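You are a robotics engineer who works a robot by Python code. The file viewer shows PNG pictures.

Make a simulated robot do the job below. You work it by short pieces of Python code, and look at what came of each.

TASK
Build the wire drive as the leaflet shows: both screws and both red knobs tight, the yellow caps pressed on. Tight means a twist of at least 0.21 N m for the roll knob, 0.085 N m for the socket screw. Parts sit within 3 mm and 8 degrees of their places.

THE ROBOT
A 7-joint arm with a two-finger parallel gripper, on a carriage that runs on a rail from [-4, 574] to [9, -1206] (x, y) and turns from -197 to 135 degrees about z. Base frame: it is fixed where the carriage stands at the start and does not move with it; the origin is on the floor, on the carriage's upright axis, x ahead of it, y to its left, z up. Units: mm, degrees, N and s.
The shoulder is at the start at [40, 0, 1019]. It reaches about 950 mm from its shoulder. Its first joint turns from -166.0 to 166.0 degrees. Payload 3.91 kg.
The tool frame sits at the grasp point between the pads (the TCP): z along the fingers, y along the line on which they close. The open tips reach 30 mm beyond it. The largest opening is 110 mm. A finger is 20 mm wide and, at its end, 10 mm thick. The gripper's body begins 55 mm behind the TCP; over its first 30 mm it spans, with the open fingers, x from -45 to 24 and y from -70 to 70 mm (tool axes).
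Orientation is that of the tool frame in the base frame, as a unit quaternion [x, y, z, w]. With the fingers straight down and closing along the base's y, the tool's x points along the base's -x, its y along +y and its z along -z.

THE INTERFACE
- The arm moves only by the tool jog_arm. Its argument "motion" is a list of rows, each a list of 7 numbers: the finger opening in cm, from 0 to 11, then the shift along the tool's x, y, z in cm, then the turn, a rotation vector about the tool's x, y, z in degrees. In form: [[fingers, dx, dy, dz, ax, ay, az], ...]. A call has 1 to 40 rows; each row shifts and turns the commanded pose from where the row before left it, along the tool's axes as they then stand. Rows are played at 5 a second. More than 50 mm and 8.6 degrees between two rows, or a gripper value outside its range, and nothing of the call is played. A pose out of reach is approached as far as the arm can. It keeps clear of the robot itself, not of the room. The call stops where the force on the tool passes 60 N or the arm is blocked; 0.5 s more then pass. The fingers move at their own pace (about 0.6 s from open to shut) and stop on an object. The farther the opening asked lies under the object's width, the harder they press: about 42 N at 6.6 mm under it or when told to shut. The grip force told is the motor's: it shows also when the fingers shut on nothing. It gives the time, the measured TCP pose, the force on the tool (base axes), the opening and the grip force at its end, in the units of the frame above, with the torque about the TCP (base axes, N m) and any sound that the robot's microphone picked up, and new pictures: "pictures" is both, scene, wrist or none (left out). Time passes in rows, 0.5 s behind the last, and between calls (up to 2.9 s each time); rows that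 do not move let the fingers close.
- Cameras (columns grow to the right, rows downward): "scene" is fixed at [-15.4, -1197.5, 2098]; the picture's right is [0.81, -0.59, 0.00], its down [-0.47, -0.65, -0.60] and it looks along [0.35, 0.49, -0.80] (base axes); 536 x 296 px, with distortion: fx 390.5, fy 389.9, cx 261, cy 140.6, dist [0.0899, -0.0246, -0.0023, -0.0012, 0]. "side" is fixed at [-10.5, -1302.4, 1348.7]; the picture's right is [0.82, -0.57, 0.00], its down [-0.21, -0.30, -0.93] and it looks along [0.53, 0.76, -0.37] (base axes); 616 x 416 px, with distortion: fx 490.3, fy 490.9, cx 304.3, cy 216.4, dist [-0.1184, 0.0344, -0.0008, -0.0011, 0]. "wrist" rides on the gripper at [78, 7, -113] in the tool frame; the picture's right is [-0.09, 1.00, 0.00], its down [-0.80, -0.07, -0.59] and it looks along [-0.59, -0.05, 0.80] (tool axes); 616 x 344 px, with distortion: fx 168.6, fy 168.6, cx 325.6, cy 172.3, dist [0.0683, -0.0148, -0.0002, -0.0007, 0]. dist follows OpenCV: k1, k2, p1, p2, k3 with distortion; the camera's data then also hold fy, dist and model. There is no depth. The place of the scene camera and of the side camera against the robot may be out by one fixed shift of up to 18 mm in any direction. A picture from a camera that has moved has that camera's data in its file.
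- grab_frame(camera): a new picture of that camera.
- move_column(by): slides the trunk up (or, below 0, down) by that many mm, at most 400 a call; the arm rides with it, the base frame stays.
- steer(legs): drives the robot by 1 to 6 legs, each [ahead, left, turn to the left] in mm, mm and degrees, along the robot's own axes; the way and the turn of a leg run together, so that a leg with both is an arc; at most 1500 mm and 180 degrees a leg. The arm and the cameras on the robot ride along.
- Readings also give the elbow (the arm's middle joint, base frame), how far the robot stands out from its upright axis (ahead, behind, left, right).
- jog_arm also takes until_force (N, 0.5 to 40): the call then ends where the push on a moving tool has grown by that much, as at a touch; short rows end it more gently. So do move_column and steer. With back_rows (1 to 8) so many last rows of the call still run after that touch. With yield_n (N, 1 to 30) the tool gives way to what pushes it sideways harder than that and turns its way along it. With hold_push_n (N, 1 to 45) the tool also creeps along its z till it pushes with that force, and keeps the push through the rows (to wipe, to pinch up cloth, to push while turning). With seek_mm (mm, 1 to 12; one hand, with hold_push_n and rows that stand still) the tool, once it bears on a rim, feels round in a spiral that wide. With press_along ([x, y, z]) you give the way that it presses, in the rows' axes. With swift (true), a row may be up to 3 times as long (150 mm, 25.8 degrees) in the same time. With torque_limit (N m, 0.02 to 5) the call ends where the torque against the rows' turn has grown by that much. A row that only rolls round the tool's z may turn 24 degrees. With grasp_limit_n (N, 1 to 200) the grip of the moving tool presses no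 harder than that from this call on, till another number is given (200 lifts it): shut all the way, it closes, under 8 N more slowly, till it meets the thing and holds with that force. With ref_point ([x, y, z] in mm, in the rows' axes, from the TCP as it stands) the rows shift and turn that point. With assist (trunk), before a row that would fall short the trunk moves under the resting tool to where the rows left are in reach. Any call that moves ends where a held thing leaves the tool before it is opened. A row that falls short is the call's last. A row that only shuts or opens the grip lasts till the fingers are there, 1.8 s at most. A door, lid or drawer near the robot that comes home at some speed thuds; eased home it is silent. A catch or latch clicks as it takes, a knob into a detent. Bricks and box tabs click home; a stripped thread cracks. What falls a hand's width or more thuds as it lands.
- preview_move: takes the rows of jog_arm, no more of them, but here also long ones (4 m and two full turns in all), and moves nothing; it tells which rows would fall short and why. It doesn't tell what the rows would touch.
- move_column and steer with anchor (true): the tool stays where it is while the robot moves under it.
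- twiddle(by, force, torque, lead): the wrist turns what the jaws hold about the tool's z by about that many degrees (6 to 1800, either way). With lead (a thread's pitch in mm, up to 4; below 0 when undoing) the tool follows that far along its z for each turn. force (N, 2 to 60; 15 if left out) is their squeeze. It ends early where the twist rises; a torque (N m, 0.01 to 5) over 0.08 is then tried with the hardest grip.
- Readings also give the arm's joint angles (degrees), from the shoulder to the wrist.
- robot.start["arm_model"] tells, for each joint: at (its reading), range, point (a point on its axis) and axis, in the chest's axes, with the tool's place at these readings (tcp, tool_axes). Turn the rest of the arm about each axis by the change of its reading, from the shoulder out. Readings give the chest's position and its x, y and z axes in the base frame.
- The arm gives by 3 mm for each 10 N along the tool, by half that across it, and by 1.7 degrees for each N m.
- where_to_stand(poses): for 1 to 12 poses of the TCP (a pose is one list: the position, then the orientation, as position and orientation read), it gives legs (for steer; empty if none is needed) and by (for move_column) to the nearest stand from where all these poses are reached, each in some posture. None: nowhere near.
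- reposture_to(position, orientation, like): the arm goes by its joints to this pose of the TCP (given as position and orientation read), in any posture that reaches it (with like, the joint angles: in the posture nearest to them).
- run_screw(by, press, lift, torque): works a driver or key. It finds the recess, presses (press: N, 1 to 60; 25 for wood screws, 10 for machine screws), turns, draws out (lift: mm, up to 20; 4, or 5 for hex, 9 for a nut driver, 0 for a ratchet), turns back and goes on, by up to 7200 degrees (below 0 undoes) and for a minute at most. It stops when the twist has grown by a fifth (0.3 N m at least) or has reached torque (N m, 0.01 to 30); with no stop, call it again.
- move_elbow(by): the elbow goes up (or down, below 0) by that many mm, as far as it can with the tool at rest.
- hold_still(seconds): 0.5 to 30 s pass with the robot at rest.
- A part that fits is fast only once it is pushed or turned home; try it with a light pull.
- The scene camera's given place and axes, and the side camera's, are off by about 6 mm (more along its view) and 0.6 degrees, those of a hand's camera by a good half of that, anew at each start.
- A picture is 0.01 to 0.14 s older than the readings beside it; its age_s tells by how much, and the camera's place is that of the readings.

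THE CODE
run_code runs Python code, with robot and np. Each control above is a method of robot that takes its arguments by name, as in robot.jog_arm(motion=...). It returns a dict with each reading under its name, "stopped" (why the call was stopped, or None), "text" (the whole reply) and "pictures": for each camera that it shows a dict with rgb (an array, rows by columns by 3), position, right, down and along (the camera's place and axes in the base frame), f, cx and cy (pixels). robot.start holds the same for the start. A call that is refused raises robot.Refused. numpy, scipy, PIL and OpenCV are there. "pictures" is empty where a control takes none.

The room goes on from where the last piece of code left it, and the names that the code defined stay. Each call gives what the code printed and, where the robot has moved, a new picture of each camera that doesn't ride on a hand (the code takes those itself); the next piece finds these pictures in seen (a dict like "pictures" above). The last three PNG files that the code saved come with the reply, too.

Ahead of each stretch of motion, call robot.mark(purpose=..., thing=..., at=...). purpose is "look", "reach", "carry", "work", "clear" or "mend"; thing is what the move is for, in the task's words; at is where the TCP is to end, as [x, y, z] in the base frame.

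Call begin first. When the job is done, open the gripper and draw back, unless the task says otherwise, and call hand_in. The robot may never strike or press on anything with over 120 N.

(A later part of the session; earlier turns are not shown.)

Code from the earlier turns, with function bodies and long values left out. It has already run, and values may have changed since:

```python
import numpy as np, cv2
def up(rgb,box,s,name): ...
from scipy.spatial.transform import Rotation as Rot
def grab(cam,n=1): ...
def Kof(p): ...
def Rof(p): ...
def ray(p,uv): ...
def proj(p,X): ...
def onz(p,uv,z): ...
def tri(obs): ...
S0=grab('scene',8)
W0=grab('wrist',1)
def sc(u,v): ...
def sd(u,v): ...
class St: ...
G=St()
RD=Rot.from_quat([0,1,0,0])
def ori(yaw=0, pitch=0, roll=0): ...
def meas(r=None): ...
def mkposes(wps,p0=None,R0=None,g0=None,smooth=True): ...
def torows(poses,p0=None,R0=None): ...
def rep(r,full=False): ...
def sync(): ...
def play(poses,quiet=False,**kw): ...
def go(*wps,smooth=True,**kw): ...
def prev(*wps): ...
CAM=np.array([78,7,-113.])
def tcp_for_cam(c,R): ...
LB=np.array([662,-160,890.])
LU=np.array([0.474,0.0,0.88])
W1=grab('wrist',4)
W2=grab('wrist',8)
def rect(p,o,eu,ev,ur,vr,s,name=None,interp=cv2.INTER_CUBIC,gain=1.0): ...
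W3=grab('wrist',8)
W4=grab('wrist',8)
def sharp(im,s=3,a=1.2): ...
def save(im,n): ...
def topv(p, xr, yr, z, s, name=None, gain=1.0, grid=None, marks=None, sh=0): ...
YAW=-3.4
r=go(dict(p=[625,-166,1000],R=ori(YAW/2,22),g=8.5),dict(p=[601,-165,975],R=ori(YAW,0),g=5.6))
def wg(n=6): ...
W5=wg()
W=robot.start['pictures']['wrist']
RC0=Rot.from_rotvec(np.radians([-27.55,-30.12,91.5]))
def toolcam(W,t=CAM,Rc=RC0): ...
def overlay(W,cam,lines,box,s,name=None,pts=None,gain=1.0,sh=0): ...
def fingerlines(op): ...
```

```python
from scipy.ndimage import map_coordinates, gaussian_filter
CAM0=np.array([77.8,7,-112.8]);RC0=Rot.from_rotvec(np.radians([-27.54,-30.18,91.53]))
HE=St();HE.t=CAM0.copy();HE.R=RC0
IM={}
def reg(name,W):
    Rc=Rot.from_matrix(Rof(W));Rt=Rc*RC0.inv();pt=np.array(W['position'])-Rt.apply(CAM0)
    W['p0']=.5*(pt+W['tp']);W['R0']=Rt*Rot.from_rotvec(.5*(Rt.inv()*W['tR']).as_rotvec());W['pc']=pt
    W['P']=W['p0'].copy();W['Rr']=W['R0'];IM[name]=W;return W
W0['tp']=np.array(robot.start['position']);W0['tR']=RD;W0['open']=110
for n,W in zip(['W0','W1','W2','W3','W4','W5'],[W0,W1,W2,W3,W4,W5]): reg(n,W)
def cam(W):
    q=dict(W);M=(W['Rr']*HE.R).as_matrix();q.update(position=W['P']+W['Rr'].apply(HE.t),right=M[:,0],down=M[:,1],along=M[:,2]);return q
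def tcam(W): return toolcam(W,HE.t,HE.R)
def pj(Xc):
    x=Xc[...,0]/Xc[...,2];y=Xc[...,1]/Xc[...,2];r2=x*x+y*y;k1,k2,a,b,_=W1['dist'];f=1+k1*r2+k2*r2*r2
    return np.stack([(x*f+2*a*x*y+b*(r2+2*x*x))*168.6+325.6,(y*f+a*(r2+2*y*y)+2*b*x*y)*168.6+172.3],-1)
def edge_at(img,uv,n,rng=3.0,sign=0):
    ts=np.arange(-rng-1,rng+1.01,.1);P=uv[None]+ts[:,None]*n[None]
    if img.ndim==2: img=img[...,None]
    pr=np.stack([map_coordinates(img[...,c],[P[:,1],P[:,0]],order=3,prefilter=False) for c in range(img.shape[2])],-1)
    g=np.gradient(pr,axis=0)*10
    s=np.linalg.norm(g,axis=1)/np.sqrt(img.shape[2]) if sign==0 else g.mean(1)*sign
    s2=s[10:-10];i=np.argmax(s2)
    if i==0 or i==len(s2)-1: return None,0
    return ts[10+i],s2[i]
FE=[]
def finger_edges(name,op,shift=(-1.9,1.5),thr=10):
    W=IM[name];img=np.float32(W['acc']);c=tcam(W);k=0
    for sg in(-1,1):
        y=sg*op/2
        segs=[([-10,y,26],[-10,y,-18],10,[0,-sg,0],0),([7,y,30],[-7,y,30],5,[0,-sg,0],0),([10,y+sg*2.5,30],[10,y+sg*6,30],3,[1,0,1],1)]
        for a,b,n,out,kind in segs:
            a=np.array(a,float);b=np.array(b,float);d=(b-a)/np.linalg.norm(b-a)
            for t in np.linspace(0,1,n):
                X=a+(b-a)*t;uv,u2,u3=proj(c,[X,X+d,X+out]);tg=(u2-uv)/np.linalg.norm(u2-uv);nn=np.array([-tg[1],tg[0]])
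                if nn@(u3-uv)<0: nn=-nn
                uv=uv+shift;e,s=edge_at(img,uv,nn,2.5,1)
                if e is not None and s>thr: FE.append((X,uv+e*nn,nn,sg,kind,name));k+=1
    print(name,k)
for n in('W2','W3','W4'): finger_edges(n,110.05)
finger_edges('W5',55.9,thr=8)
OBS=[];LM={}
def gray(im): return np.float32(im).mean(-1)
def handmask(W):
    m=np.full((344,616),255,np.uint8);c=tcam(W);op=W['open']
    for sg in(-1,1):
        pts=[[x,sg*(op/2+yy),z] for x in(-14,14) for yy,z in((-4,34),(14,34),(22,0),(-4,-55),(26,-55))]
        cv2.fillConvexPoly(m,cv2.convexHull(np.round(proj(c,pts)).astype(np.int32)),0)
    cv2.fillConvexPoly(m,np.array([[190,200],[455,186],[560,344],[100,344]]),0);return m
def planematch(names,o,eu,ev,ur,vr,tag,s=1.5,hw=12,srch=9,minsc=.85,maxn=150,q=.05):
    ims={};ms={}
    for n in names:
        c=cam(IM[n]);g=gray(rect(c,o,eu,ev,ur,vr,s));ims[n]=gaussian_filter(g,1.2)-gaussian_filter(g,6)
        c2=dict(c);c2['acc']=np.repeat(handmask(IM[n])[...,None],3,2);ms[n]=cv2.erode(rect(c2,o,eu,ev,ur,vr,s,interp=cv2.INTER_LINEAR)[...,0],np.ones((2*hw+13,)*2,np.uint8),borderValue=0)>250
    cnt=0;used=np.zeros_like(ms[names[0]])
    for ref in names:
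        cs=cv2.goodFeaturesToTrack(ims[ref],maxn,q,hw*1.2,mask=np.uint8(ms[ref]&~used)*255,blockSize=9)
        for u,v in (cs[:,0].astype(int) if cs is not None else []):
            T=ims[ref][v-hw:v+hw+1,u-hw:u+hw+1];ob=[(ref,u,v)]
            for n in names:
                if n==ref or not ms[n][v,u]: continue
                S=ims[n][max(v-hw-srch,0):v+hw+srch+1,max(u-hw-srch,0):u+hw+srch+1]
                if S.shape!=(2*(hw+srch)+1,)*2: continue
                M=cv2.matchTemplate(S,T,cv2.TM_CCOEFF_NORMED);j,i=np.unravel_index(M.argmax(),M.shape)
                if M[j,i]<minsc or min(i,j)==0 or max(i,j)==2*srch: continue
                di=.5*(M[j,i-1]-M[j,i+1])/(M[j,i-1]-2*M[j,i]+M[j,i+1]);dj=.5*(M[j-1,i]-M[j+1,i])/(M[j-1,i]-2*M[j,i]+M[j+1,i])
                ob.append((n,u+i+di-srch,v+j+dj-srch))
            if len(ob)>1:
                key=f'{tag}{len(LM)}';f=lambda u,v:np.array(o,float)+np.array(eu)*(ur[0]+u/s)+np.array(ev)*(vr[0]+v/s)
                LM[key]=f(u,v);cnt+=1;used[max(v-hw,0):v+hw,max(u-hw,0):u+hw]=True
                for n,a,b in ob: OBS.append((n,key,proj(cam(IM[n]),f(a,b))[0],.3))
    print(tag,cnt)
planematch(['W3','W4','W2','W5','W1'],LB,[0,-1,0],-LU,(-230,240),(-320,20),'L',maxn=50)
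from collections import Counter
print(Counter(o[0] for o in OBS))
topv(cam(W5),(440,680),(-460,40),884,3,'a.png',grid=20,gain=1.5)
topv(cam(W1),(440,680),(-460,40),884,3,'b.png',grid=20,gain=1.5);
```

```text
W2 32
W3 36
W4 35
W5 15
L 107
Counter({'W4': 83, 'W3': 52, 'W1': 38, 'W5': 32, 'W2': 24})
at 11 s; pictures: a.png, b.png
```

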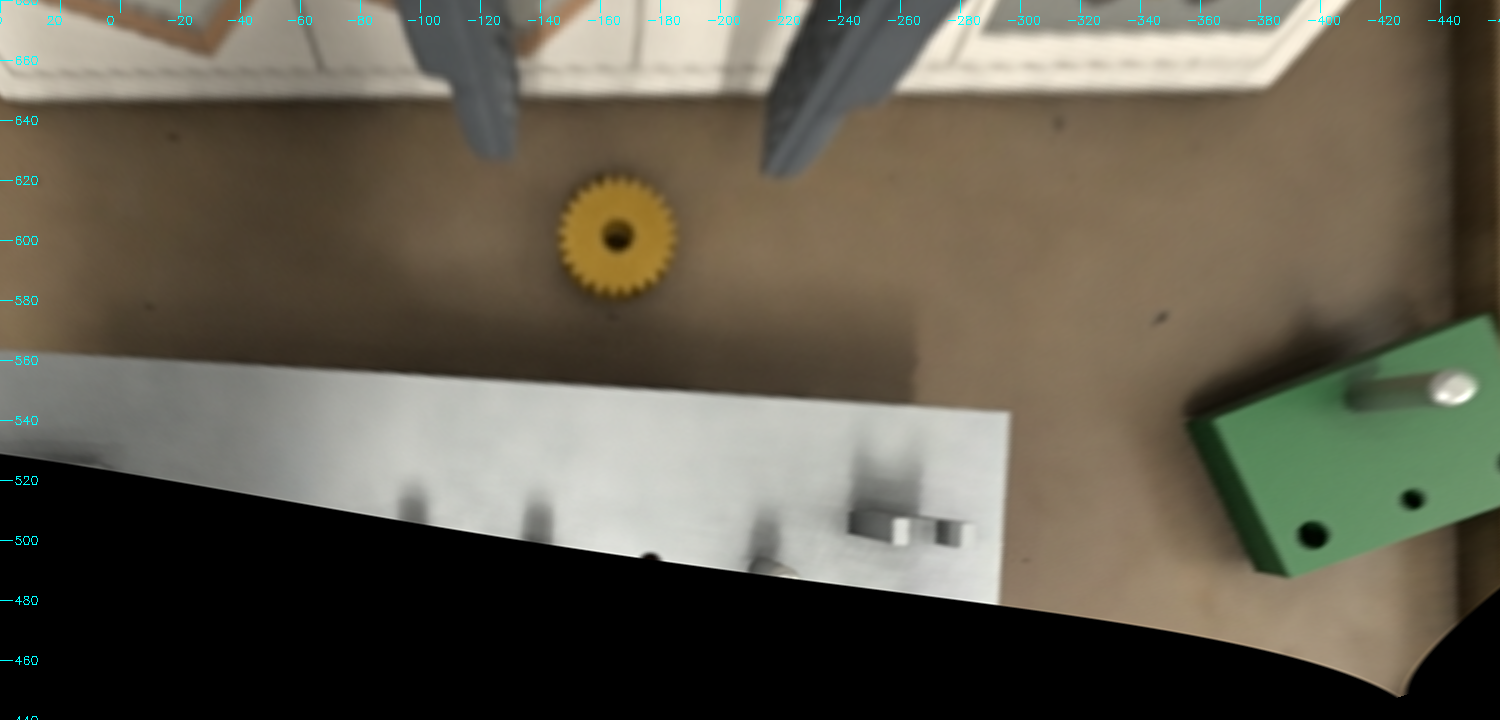

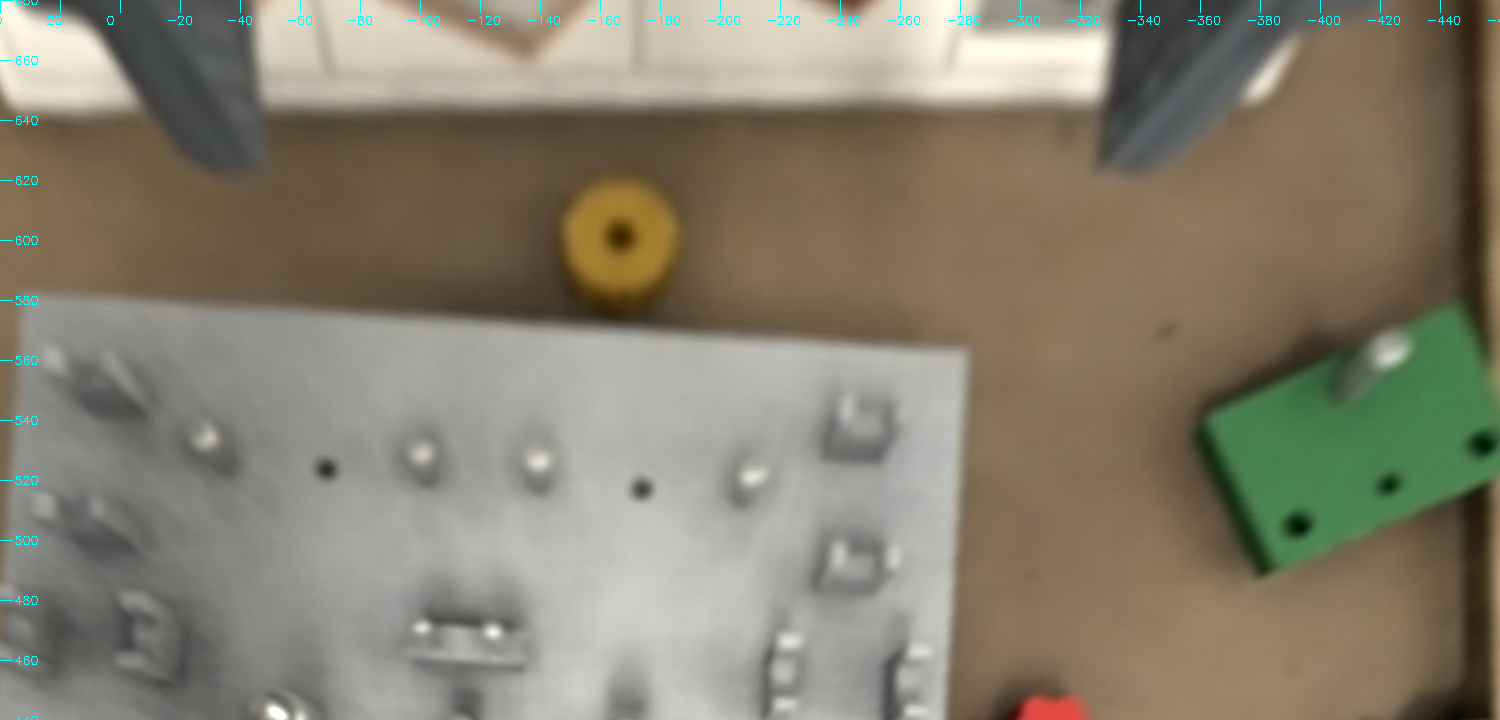

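```python
def tv2uv(n,u,v,xr,yr,z,s): return proj(cam(IM[n]),[xr[1]-v/s,yr[1]-u/s,z])[0]
def blob(n,uv,r=4,dark=True,ch=None):
    g=np.float32(IM[n]['acc']);g=g.mean(-1) if ch is None else g@np.array(ch,np.float32)
    uv=np.array(uv,float)
    for it in range(4):
        dx=np.arange(-r,r+.01,.25);U,V=np.meshgrid(dx,dx);pt=map_coordinates(g,[uv[1]+V,uv[0]+U],order=1,mode='nearest');m=U*U+V*V<=r*r
        if not dark: pt=-pt
        ring=m&(U*U+V*V>(r*.8)**2);bg=np.median(pt[ring]);w=np.clip(bg-pt-.3*(bg-pt[m].min()),0,None)*m
        uv=uv+[(w*U).sum()/w.sum(),(w*V).sum()/w.sum()]
    return uv
def addobs(key,lst,sig=.4):
    for n,uv in lst: OBS.append((n,key,np.array(uv,float),sig))
    ob=[(cam(IM[o[0]]),o[2]) for o in OBS if o[1]==key]
    if len(ob)>1: LM[key]=tri(ob)[0]
a=((440,680),(-460,40),884,3)
f5=lambda u,v:('W5',tv2uv('W5',u,v,*a));f1=lambda u,v:('W1',tv2uv('W1',u,v,*a))
B=lambda t,r=4:(t[0],blob(t[0],t[1],r))
addobs('yg',[f5(618,235),f1(621,235)])
addobs('pFR',[f5(1010,412),f1(968,350)],.5)
addobs('pFL',[('W5',((1378+.5)/2.5-.5,(122+.5)/2.5-.5)),f1(23,294)],.6)
addobs('spot',[B(f5(1161,318),3),B(f1(1168,329),3)],.4)
addobs('g1a',[B(f5(1313,535),8),B(f1(1298,524),4)],.4)
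addobs('g1m',[B(f5(1413,499),6),B(f1(1389,484),4)],.4)
addobs('g1b',[B(('W5',(86/2.5,235/2.5)),8),B(f1(1483,444),4)],.4)
addobs('cap2',[('W5',(201/2.5,452/2.5)),('W1',(371/2,315/2))],.8)
from scipy.sparse import lil_matrix
FIX={}
def BA(verbose=True,keys_show=()):
    obs=[o for o in OBS if o[1] in LM];names=sorted({o[0] for o in obs});keys=sorted({o[1] for o in obs})
    ni={n:i for i,n in enumerate(names)};ki={k:i for i,k in enumerate(keys)}
    oi=np.array([ni[o[0]] for o in obs]);ok=np.array([ki[o[1]] for o in obs]);uv=np.array([o[2] for o in obs]);sg=np.array([o[3] for o in obs])
    P0=np.array([IM[n]['p0'] for n in names]);R0=Rot.concatenate([IM[n]['R0'] for n in names])
    FX=np.array([f[0] for f in FE]);Fu=np.array([f[1] for f in FE]);Fn=np.array([f[2] for f in FE]);Fs=np.array([f[3] for f in FE]);Fk=np.array([f[4] for f in FE])
    N=len(names);o1=8;o2=o1+6*N
    def res(x):
        t=CAM0+x[:3];Rc=Rot.from_rotvec(np.radians(x[3:6]))*RC0;d=x[o1:o2].reshape(N,6);X=x[o2:].reshape(-1,3)
        Rt=Rot.from_rotvec(np.radians(d[:,3:]))*R0;Pt=P0+d[:,:3]
        Xt=Rt[oi].inv().apply(X[ok]-Pt[oi]);e=(pj(Rc.inv().apply(Xt-t))-uv)/sg[:,None]
        Xf=FX.copy();Xf[:,1]+=Fs*x[7]
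        ef=(((pj(Rc.inv().apply(Xf-t))-Fu)*Fn).sum(1)-x[6])/.6
        return np.r_[e.ravel(),ef,x[:3]/3,x[3:6]/.4,x[6]/.6,x[7]/.4,(d/[.45,.45,.45,.09,.09,.09]).ravel()]
    x0=np.r_[HE.t-CAM0,np.degrees((HE.R*RC0.inv()).as_rotvec()),0,0,np.zeros(6*N),np.array([LM[k] for k in keys]).ravel()]
    m=len(res(x0));S=lil_matrix((m,len(x0)),dtype=int);S[:,:8]=1
    for j in range(len(obs)): S[2*j:2*j+2,o1+6*oi[j]:o1+6*oi[j]+6]=1;S[2*j:2*j+2,o2+3*ok[j]:o2+3*ok[j]+3]=1
    for j in range(6*N): S[m-6*N+j,o1+j]=1
    from scipy.optimize._numdiff import approx_derivative,group_columns
    S=S.tocsr();grp=group_columns(S);import scipy.sparse as sp;from scipy.sparse.linalg import spsolve
    x=x0
    for it in range(12):
        r=res(x);J=approx_derivative(res,x,method='2-point',abs_step=1e-4,sparsity=(S,grp));w=np.ones(m);nn=2*len(obs)+len(FE);w[:nn]=1/(1+(r[:nn]/2)**2)
        H=(J.T@sp.diags(w)@J+1e-6*sp.eye(len(x))).tocsc();x=x-spsolve(H,J.T@(w*r))
    r=res(x);HE.t=CAM0+x[:3];HE.R=Rot.from_rotvec(np.radians(x[3:6]))*RC0;d=x[o1:o2].reshape(N,6)
    for n,i in ni.items(): IM[n]['P']=P0[i]+d[i,:3];IM[n]['Rr']=Rot.from_rotvec(np.radians(d[i,3:]))*R0[i]
    for k,i in ki.items(): LM[k]=x[o2+3*i:o2+3*i+3]
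    C=np.linalg.inv(H.toarray());sd_=np.sqrt(np.diag(C));e=r[:2*len(obs)].reshape(-1,2)*sg[:,None]
    print('HE',x[:8],'sd',sd_[:8],'med px',np.median(np.abs(e)),'finger rms',np.std(r[2*len(obs):nn])*.6)
    if verbose:
        for n,i in ni.items(): print(n,d[i],(oi==i).sum(),np.round(np.sqrt(np.mean(e[oi==i]**2)),2))
    for k in keys_show: print(k,LM[k],'sd',sd_[o2+3*ki[k]:o2+3*ki[k]+3],[(obs[j][0],np.round(e[j],1).tolist()) for j in np.where(ok==ki[k])[0]])
BA(keys_show=['yg','pFR','pFL','spot','g1a','g1m','g1b','cap2'])
overlay(W5,tcam(W5),fingerlines(56),(250,110,400,210),9,'a.png',gain=1.6);
```

```text
HE [ 3.    1.21  0.66 -0.27 -0.57 -0.18  0.71  0.34] sd [0.35 0.3  0.51 0.09 0.13 0.08 0.19 0.26] med px 0.020182028275627317 finger rms 0.17288417630712924
W1 [ 0.28  0.32  0.33  0.02 -0.08  0.06] 46 0.08
W2 [ 0.13 -0.17  0.18  0.   -0.01  0.  ] 24 0.03
W3 [-0.13 -0.15 -0.38 -0.01  0.   -0.  ] 52 0.03
W4 [-0.39  0.05  0.1   0.01  0.01 -0.03] 83 0.03
W5 [ 0.12 -0.05 -0.22 -0.02  0.02  0.02] 40 0.04
yg [ 597.76 -163.1   891.99] sd [1.74 0.56 3.48] [('W5', [0.0, -0.0]), ('W1', [-0.0, 0.0])]
pFR [ 537.67 -262.01  928.99] sd [0.71 1.12 1.63] [('W5', [-0.0, 0.0]), ('W1', [0.1, -0.1])]
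pFL [553.34   8.44 929.2 ] sd [0.82 1.6  1.68] [('W5', [-0.0, -0.0]), ('W1', [0.1, 0.1])]
spot [ 575.29 -349.04  878.24] sd [1.02 1.61 1.87] [('W5', [0.0, -0.0]), ('W1', [-0.0, 0.1])]
g1a [ 502.85 -381.96  893.25] sd [0.76 1.28 1.34] [('W5', [0.0, -0.0]), ('W1', [-0.0, 0.0])]
g1m [ 514.36 -407.99  897.18] sd [0.79 1.41 1.35] [('W5', [-0.0, 0.0]), ('W1', [0.0, -0.0])]
g1b [ 525.73 -434.84  900.42] sd [0.84 1.57 1.38] [('W5', [-0.0, 0.0]), ('W1', [0.0, -0.0])]
cap2 [ 626.66 -492.86  901.64] sd [1.97 4.04 2.57] [('W5', [-0.0, 0.1]), ('W1', [0.0, -0.2])]
at 11 s; pictures: a.png
```

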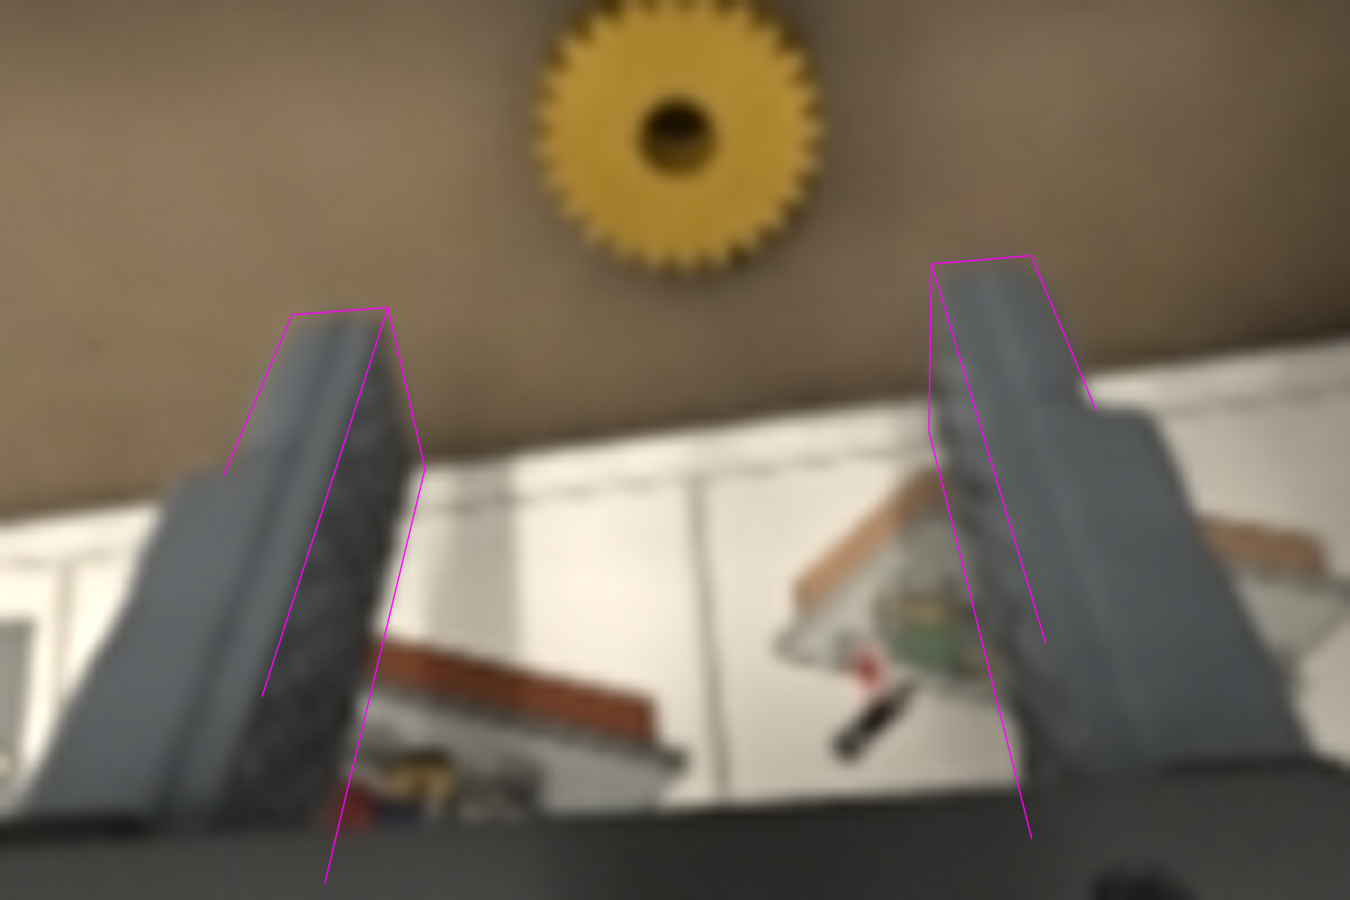

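```python
def shot(name,n=6):
    W=wg(n);W['cp']=G.p.copy();W['cR']=G.R;return reg(name,W)
def circ(c,r,R=None,n=48):
    a=np.linspace(0,2*np.pi,n+1);P=np.c_[r*np.cos(a),r*np.sin(a),0*a]
    return np.array(c,float)+(P if R is None else R.apply(P))
robot.mark(purpose='reach',thing='yellow gear',at=[598,-163,911])
r=go(dict(p=[598.3,-163.2,922],v=25,g=5.2))
r=go(dict(p=[598.3,-163.2,911],v=5),smooth=False,until_force=5)
W=shot('W6')
overlay(W,cam(W),[circ([598.3,-163.2,890],18.5),circ([598.3,-163.2,890],5)],(250,110,400,210),9,'a.png',gain=1.6)
topv(cam(W),(480,680),(-460,40),878,3,'b.png',grid=20,gain=1.5);
```

```text
t 12.4 pos [ 596.7 -162.7  921.8] cmd-err [-1.6  0.5 -0.2] rot-err [ 0.12  0.23 -0.15] F [0.3, 0.1, 0.1] T [-0.02, 0.02, 0.0] open 51.7 grip 0.1 stopped None
   J [7.9, 38.1, -12.4, 86.4, 9.2, 56.7, -19.3] trunk [-464.0, 126.0]
   > joints allow a turn about the tool's z of: [220.0, -200.0]
t 13.5 pos [ 596.7 -164.8  911.3] cmd-err [-1.6 -1.6  0.3] rot-err [ 0.12  0.11 -0.15] F [-0.1, 0.0, 0.3] T [-0.01, -0.03, 0.0] open 51.7 grip 0.2 stopped None
   J [8.1, 39.1, -12.2, 86.6, 9.4, 55.5, -19.5] trunk [-464.0, 126.0]
   > joints allow a turn about the tool's z of: [220.0, -200.0]
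at 14 s; pictures: scene, side, a.png, b.png
```

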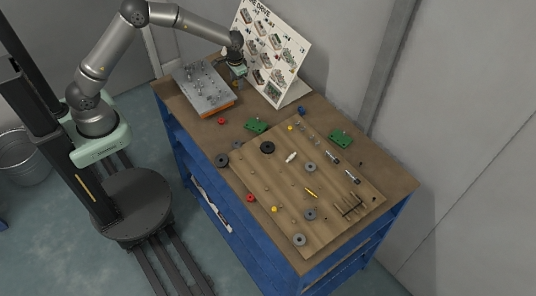

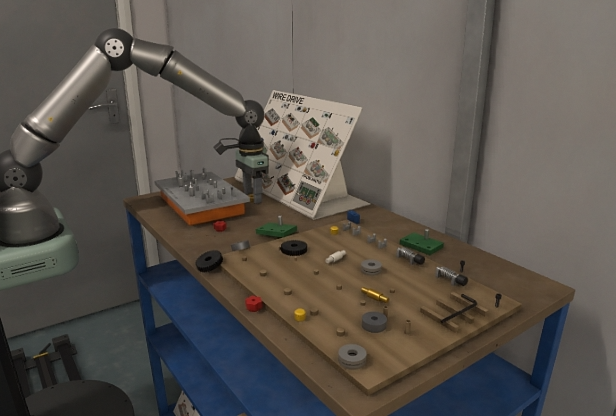

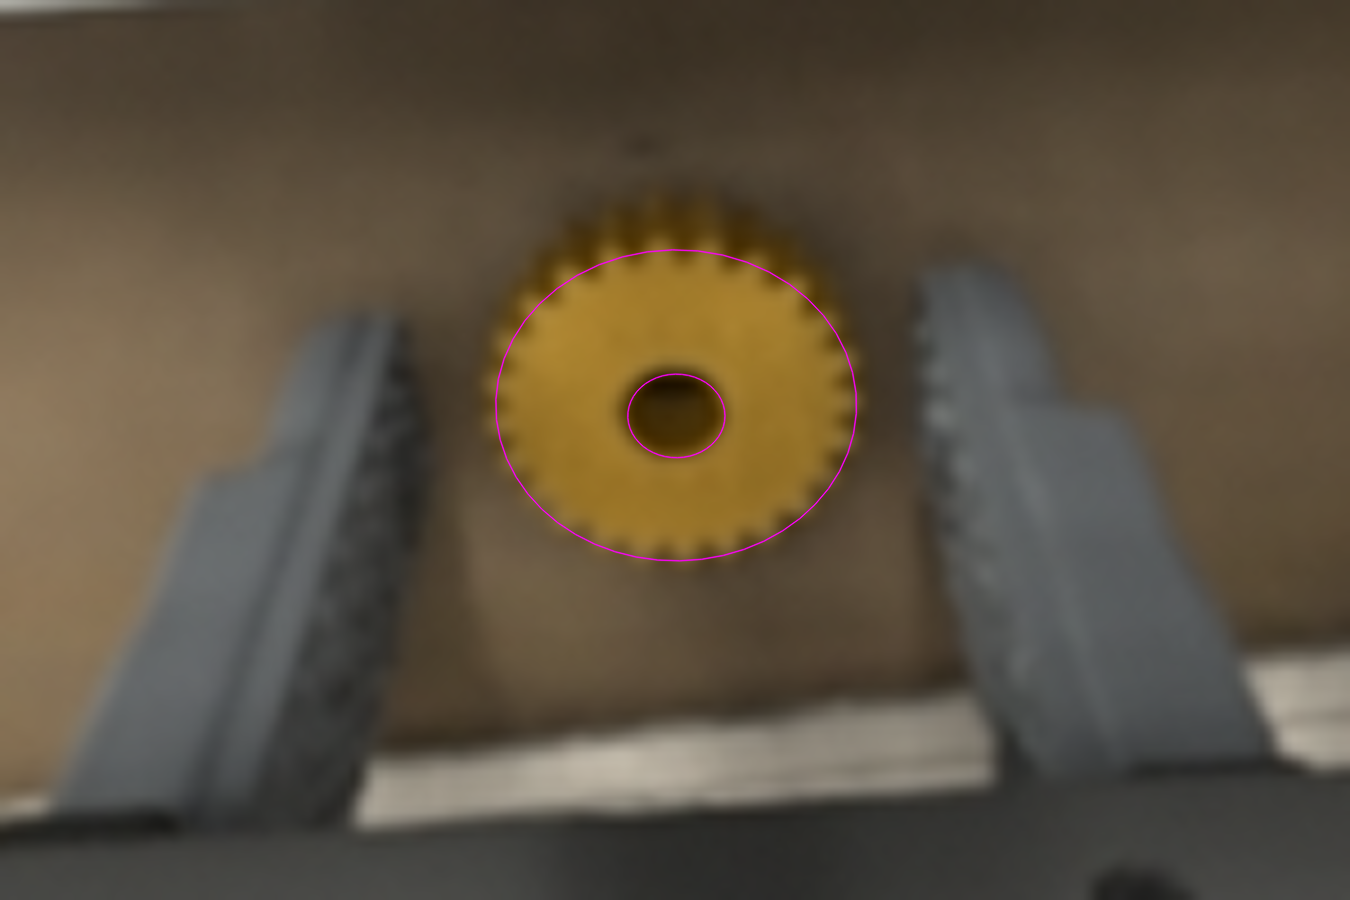

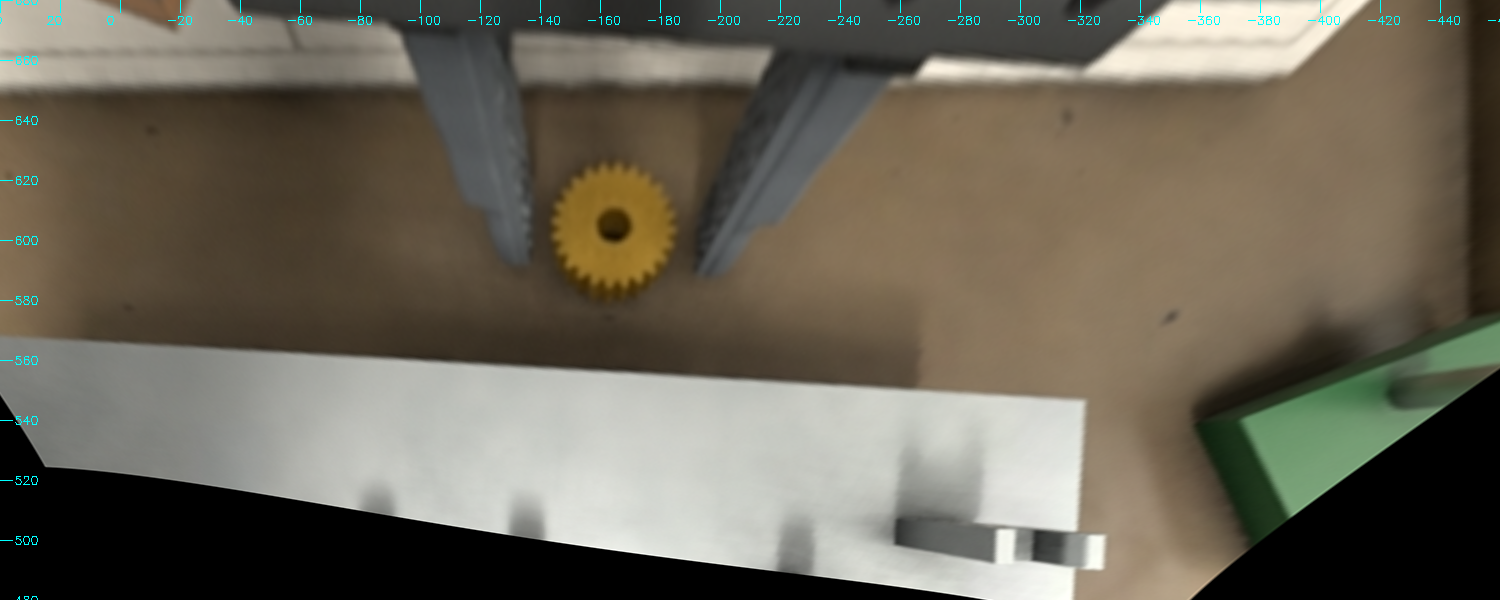

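```python
def hold(n=1): return [(G.p.copy(),G.R,G.g)]*n
def grip(g,n=2,**kw):
    return play([(G.p.copy(),G.R,g)]*n,**kw)
r=grip(0,3,grasp_limit_n=25)
W=shot('W7')
a6=((480,680),(-460,40),878,3);f6=lambda u,v:('W6',tv2uv('W6',u,v,*a6))
addobs('spot',[B(f6(1171,317),4)],.2);addobs('pFR',[f6(1085,400)],.4);addobs('yg',[f6(614,225)],.3)
addobs('spot2',[B(f6(1067,117),3),('W5',blob('W5',proj(cam(W5),onz(cam(IM['W6']),f6(1067,117)[1],878))[0],3))],.3)
addobs('spot3',[B(f6(151,130),3),('W5',blob('W5',proj(cam(W5),onz(cam(IM['W6']),f6(151,130)[1],878))[0],3))],.3)
BA(keys_show=['yg','pFR','pFL','spot','spot2','spot3'])
topv(cam(W1),(400,560),(-270,20),929.5,5.3,'b.png',grid=10,gain=1.2,sh=4);
overlay(W,cam(W),[],(250,110,400,210),9,'a.png',gain=1.6);
```

```text
t 14.9 pos [ 596.9 -164.8  911. ] cmd-err [-1.4 -1.6  0. ] rot-err [ 0.12  0.11 -0.15] F [0.0, 1.3, -0.6] T [-0.01, 0.06, -0.01] open 33.7 grip 22.7 stopped None
   J [8.1, 39.1, -12.2, 86.6, 9.4, 55.5, -19.5] trunk [-464.0, 126.0]
   > mean force: [0.02, 0.05, 0.04]
   > joints allow a turn about the tool's z of: [220.0, -200.0]
HE [ 2.92  1.24  0.31 -0.25 -0.48 -0.2   0.7   0.41] sd [0.33 0.3  0.46 0.09 0.12 0.08 0.19 0.25] med px 0.021181204047174162 finger rms 0.17460261257145332
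W1 [ 0.29  0.28  0.35  0.02 -0.08  0.05] 46 0.09
W2 [ 0.18 -0.19  0.13 -0.   -0.01  0.  ] 24 0.03
W3 [-0.16 -0.19 -0.4  -0.02  0.   -0.01] 52 0.03
W4 [-0.54 -0.01  0.11  0.01  0.02 -0.04] 83 0.03
W5 [-0.25 -0.15 -0.21 -0.03  0.04 -0.  ] 42 0.07
W6 [ 0.47  0.26  0.02  0.01 -0.01  0.05] 5 0.1
yg [ 597.34 -163.2   891.69] sd [1.54 0.42 2.73] [('W5', [0.1, -0.0]), ('W1', [0.0, -0.1]), ('W6', [-0.0, 0.0])]
pFR [ 537.07 -262.11  929.3 ] sd [0.53 0.96 1.1 ] [('W5', [0.0, -0.0]), ('W1', [0.0, -0.2]), ('W6', [-0.0, 0.0])]
pFL [552.8    8.21 929.55] sd [0.74 1.58 1.64] [('W5', [-0.0, -0.0]), ('W1', [0.1, 0.1])]
spot [ 574.6  -348.84  879.06] sd [0.74 1.37 1.31] [('W5', [0.0, 0.1]), ('W1', [-0.0, 0.1]), ('W6', [-0.0, -0.0])]
spot2 [ 642.19 -315.22  878.21] sd [1.87 2.38 2.52] [('W6', [0.3, 0.2]), ('W5', [-0.4, -0.2])]
spot3 [635.27 -12.12 880.32] sd [1.87 2.07 2.71] [('W6', [-0.0, 0.0]), ('W5', [0.0, -0.0])]
at 15 s; pictures: scene, side, b.png, a.png
```

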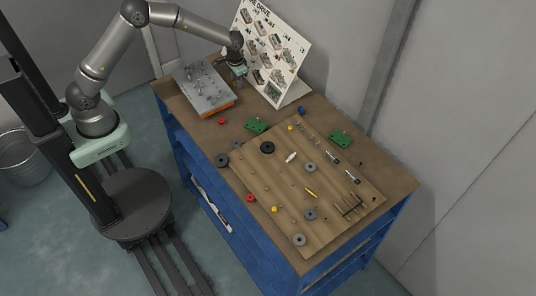

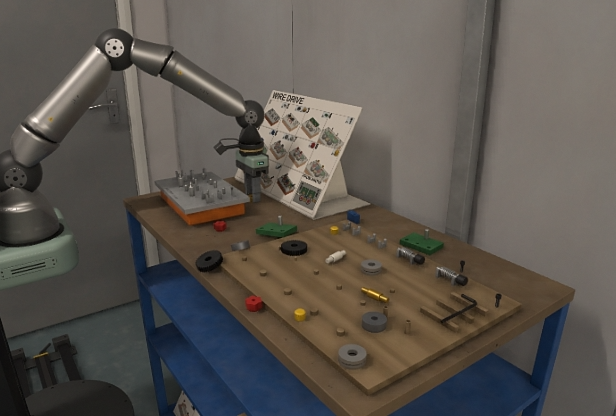

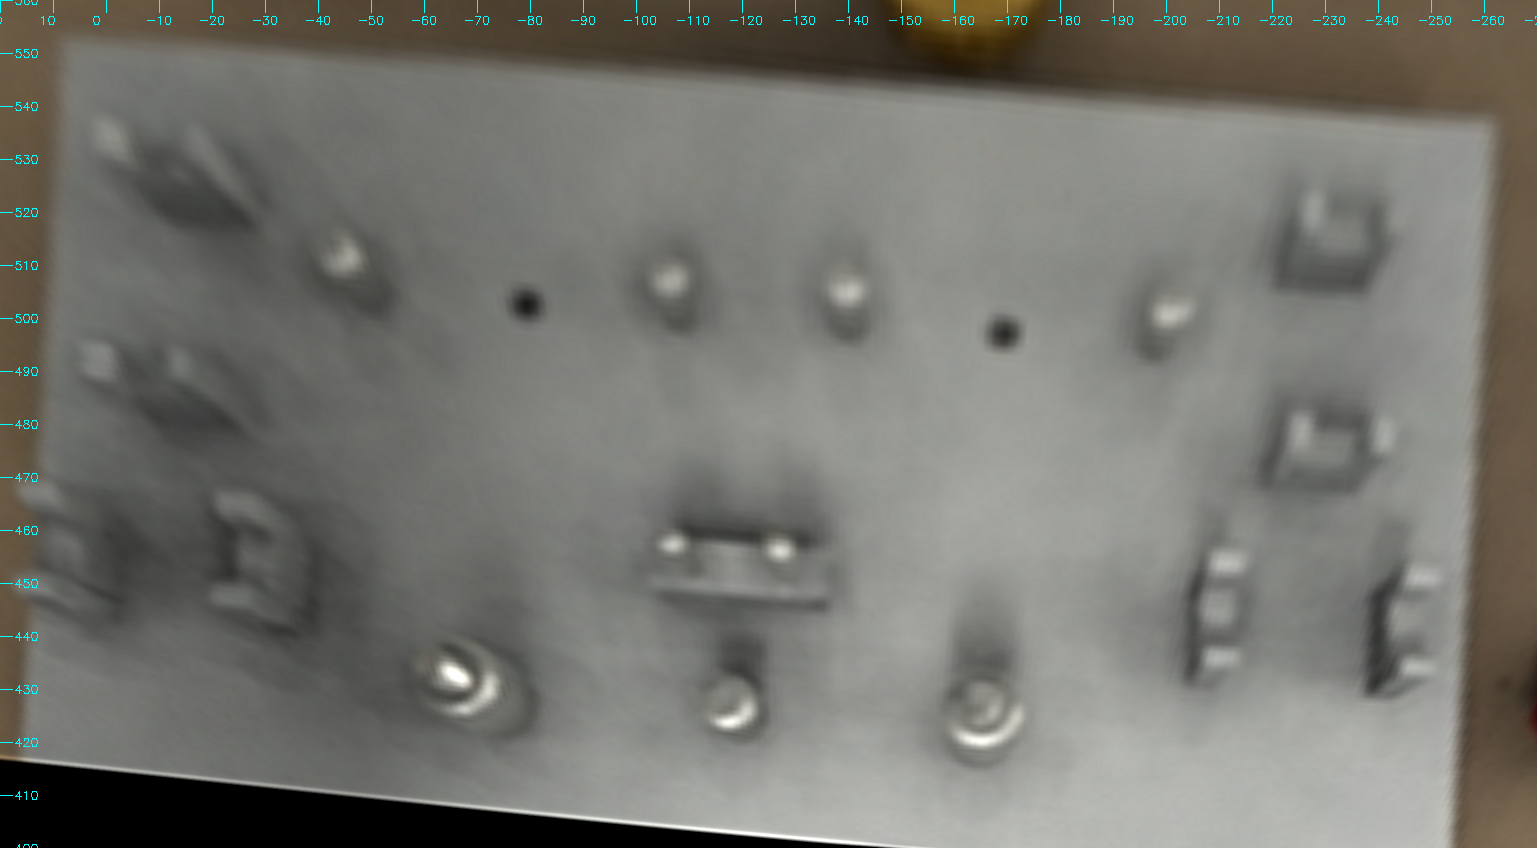

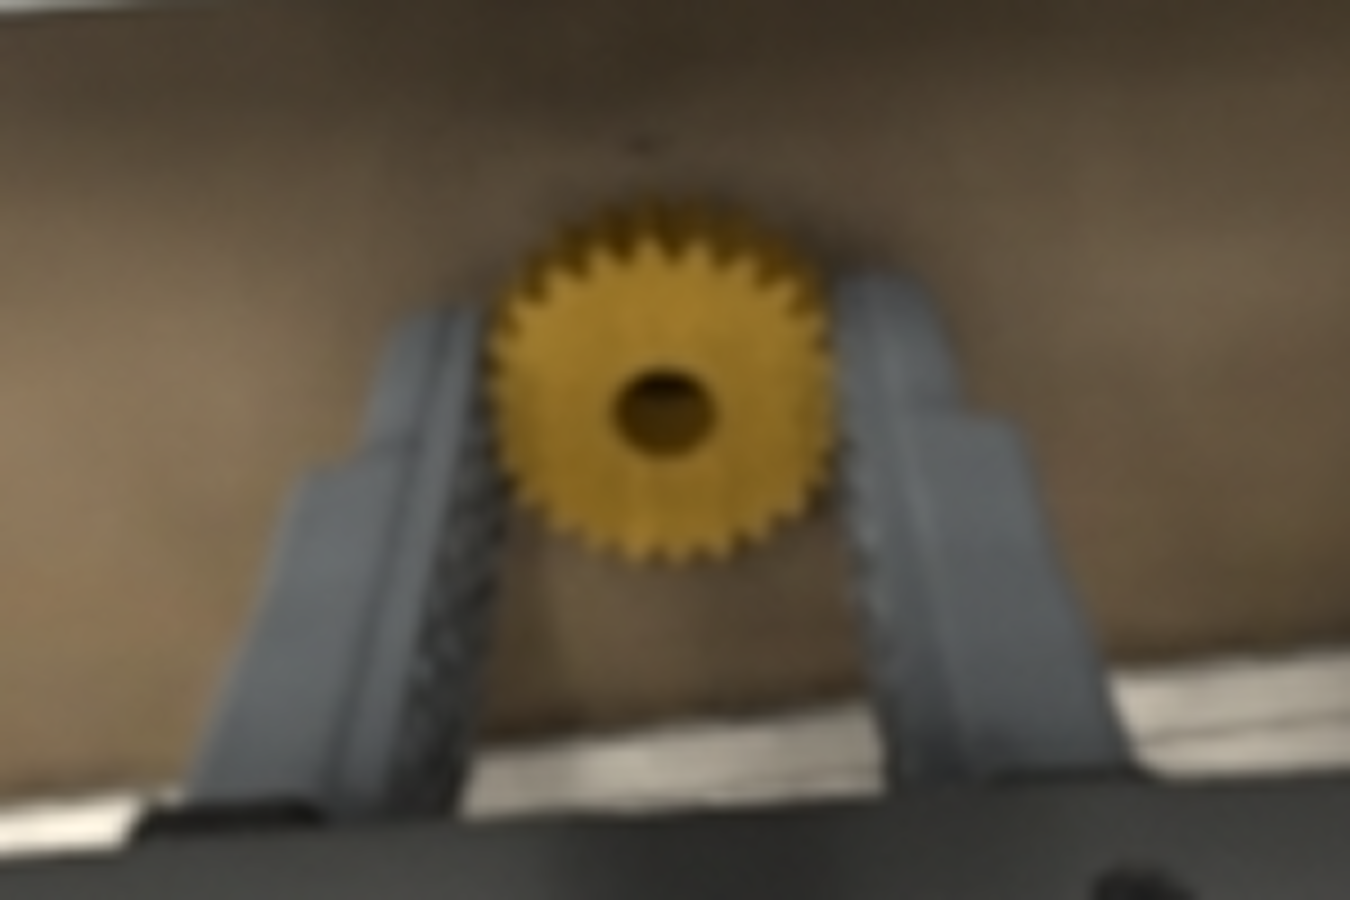

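```python
YAW=-3.35
robot.mark(purpose='carry',thing='yellow gear',at=[425,-120,962])
r=go(dict(p=[598,-163,960],v=25),dict(p=[575,-157,1010],v=35),dict(p=[485,-135,1015],v=35))
W8=shot('W8')
r=go(dict(p=[425.1,-119.9,1008],v=30))
W9=shot('W9')
topv(cam(W8),(400,560),(-270,20),929.5,5.3,'a.png',grid=10,gain=1.1,sh=3);
topv(cam(W9),(360,560),(-270,20),929.5,5.3,'b.png',grid=10,gain=1.1,sh=3);
overlay(W9,cam(W9),[],(230,80,420,210),8,'c.png',gain=1.2);
```

```text
t 17.2 pos [ 484.3 -133.5 1013.3] cmd-err [-0.7  1.5 -1.7] rot-err [ 0.12  0.23 -0.15] F [-0.3, -0.1, -2.0] T [-0.01, 0.01, -0.01] open 33.7 grip 23.0 stopped None
   J [5.0, 15.9, -13.9, 106.2, 4.5, 58.6, -17.2] trunk [-464.0, 126.0]
   > joints allow a turn about the tool's z of: [240.0, -160.0]
t 18.6 pos [ 425.2 -121.1 1007.7] cmd-err [ 0.1 -1.2 -0.3] rot-err [ 0.12  0.11 -0.15] F [0.0, 0.1, -0.4] T [0.02, -0.02, 0.01] open 33.7 grip 22.7 stopped None
   J [4.2, 8.0, -14.2, 117.6, 2.5, 54.8, -16.1] trunk [-464.0, 126.0]
   > joints allow a turn about the tool's z of: [190.0, -160.0]
at 19 s; pictures: scene, side, a.png, b.png, c.png
```

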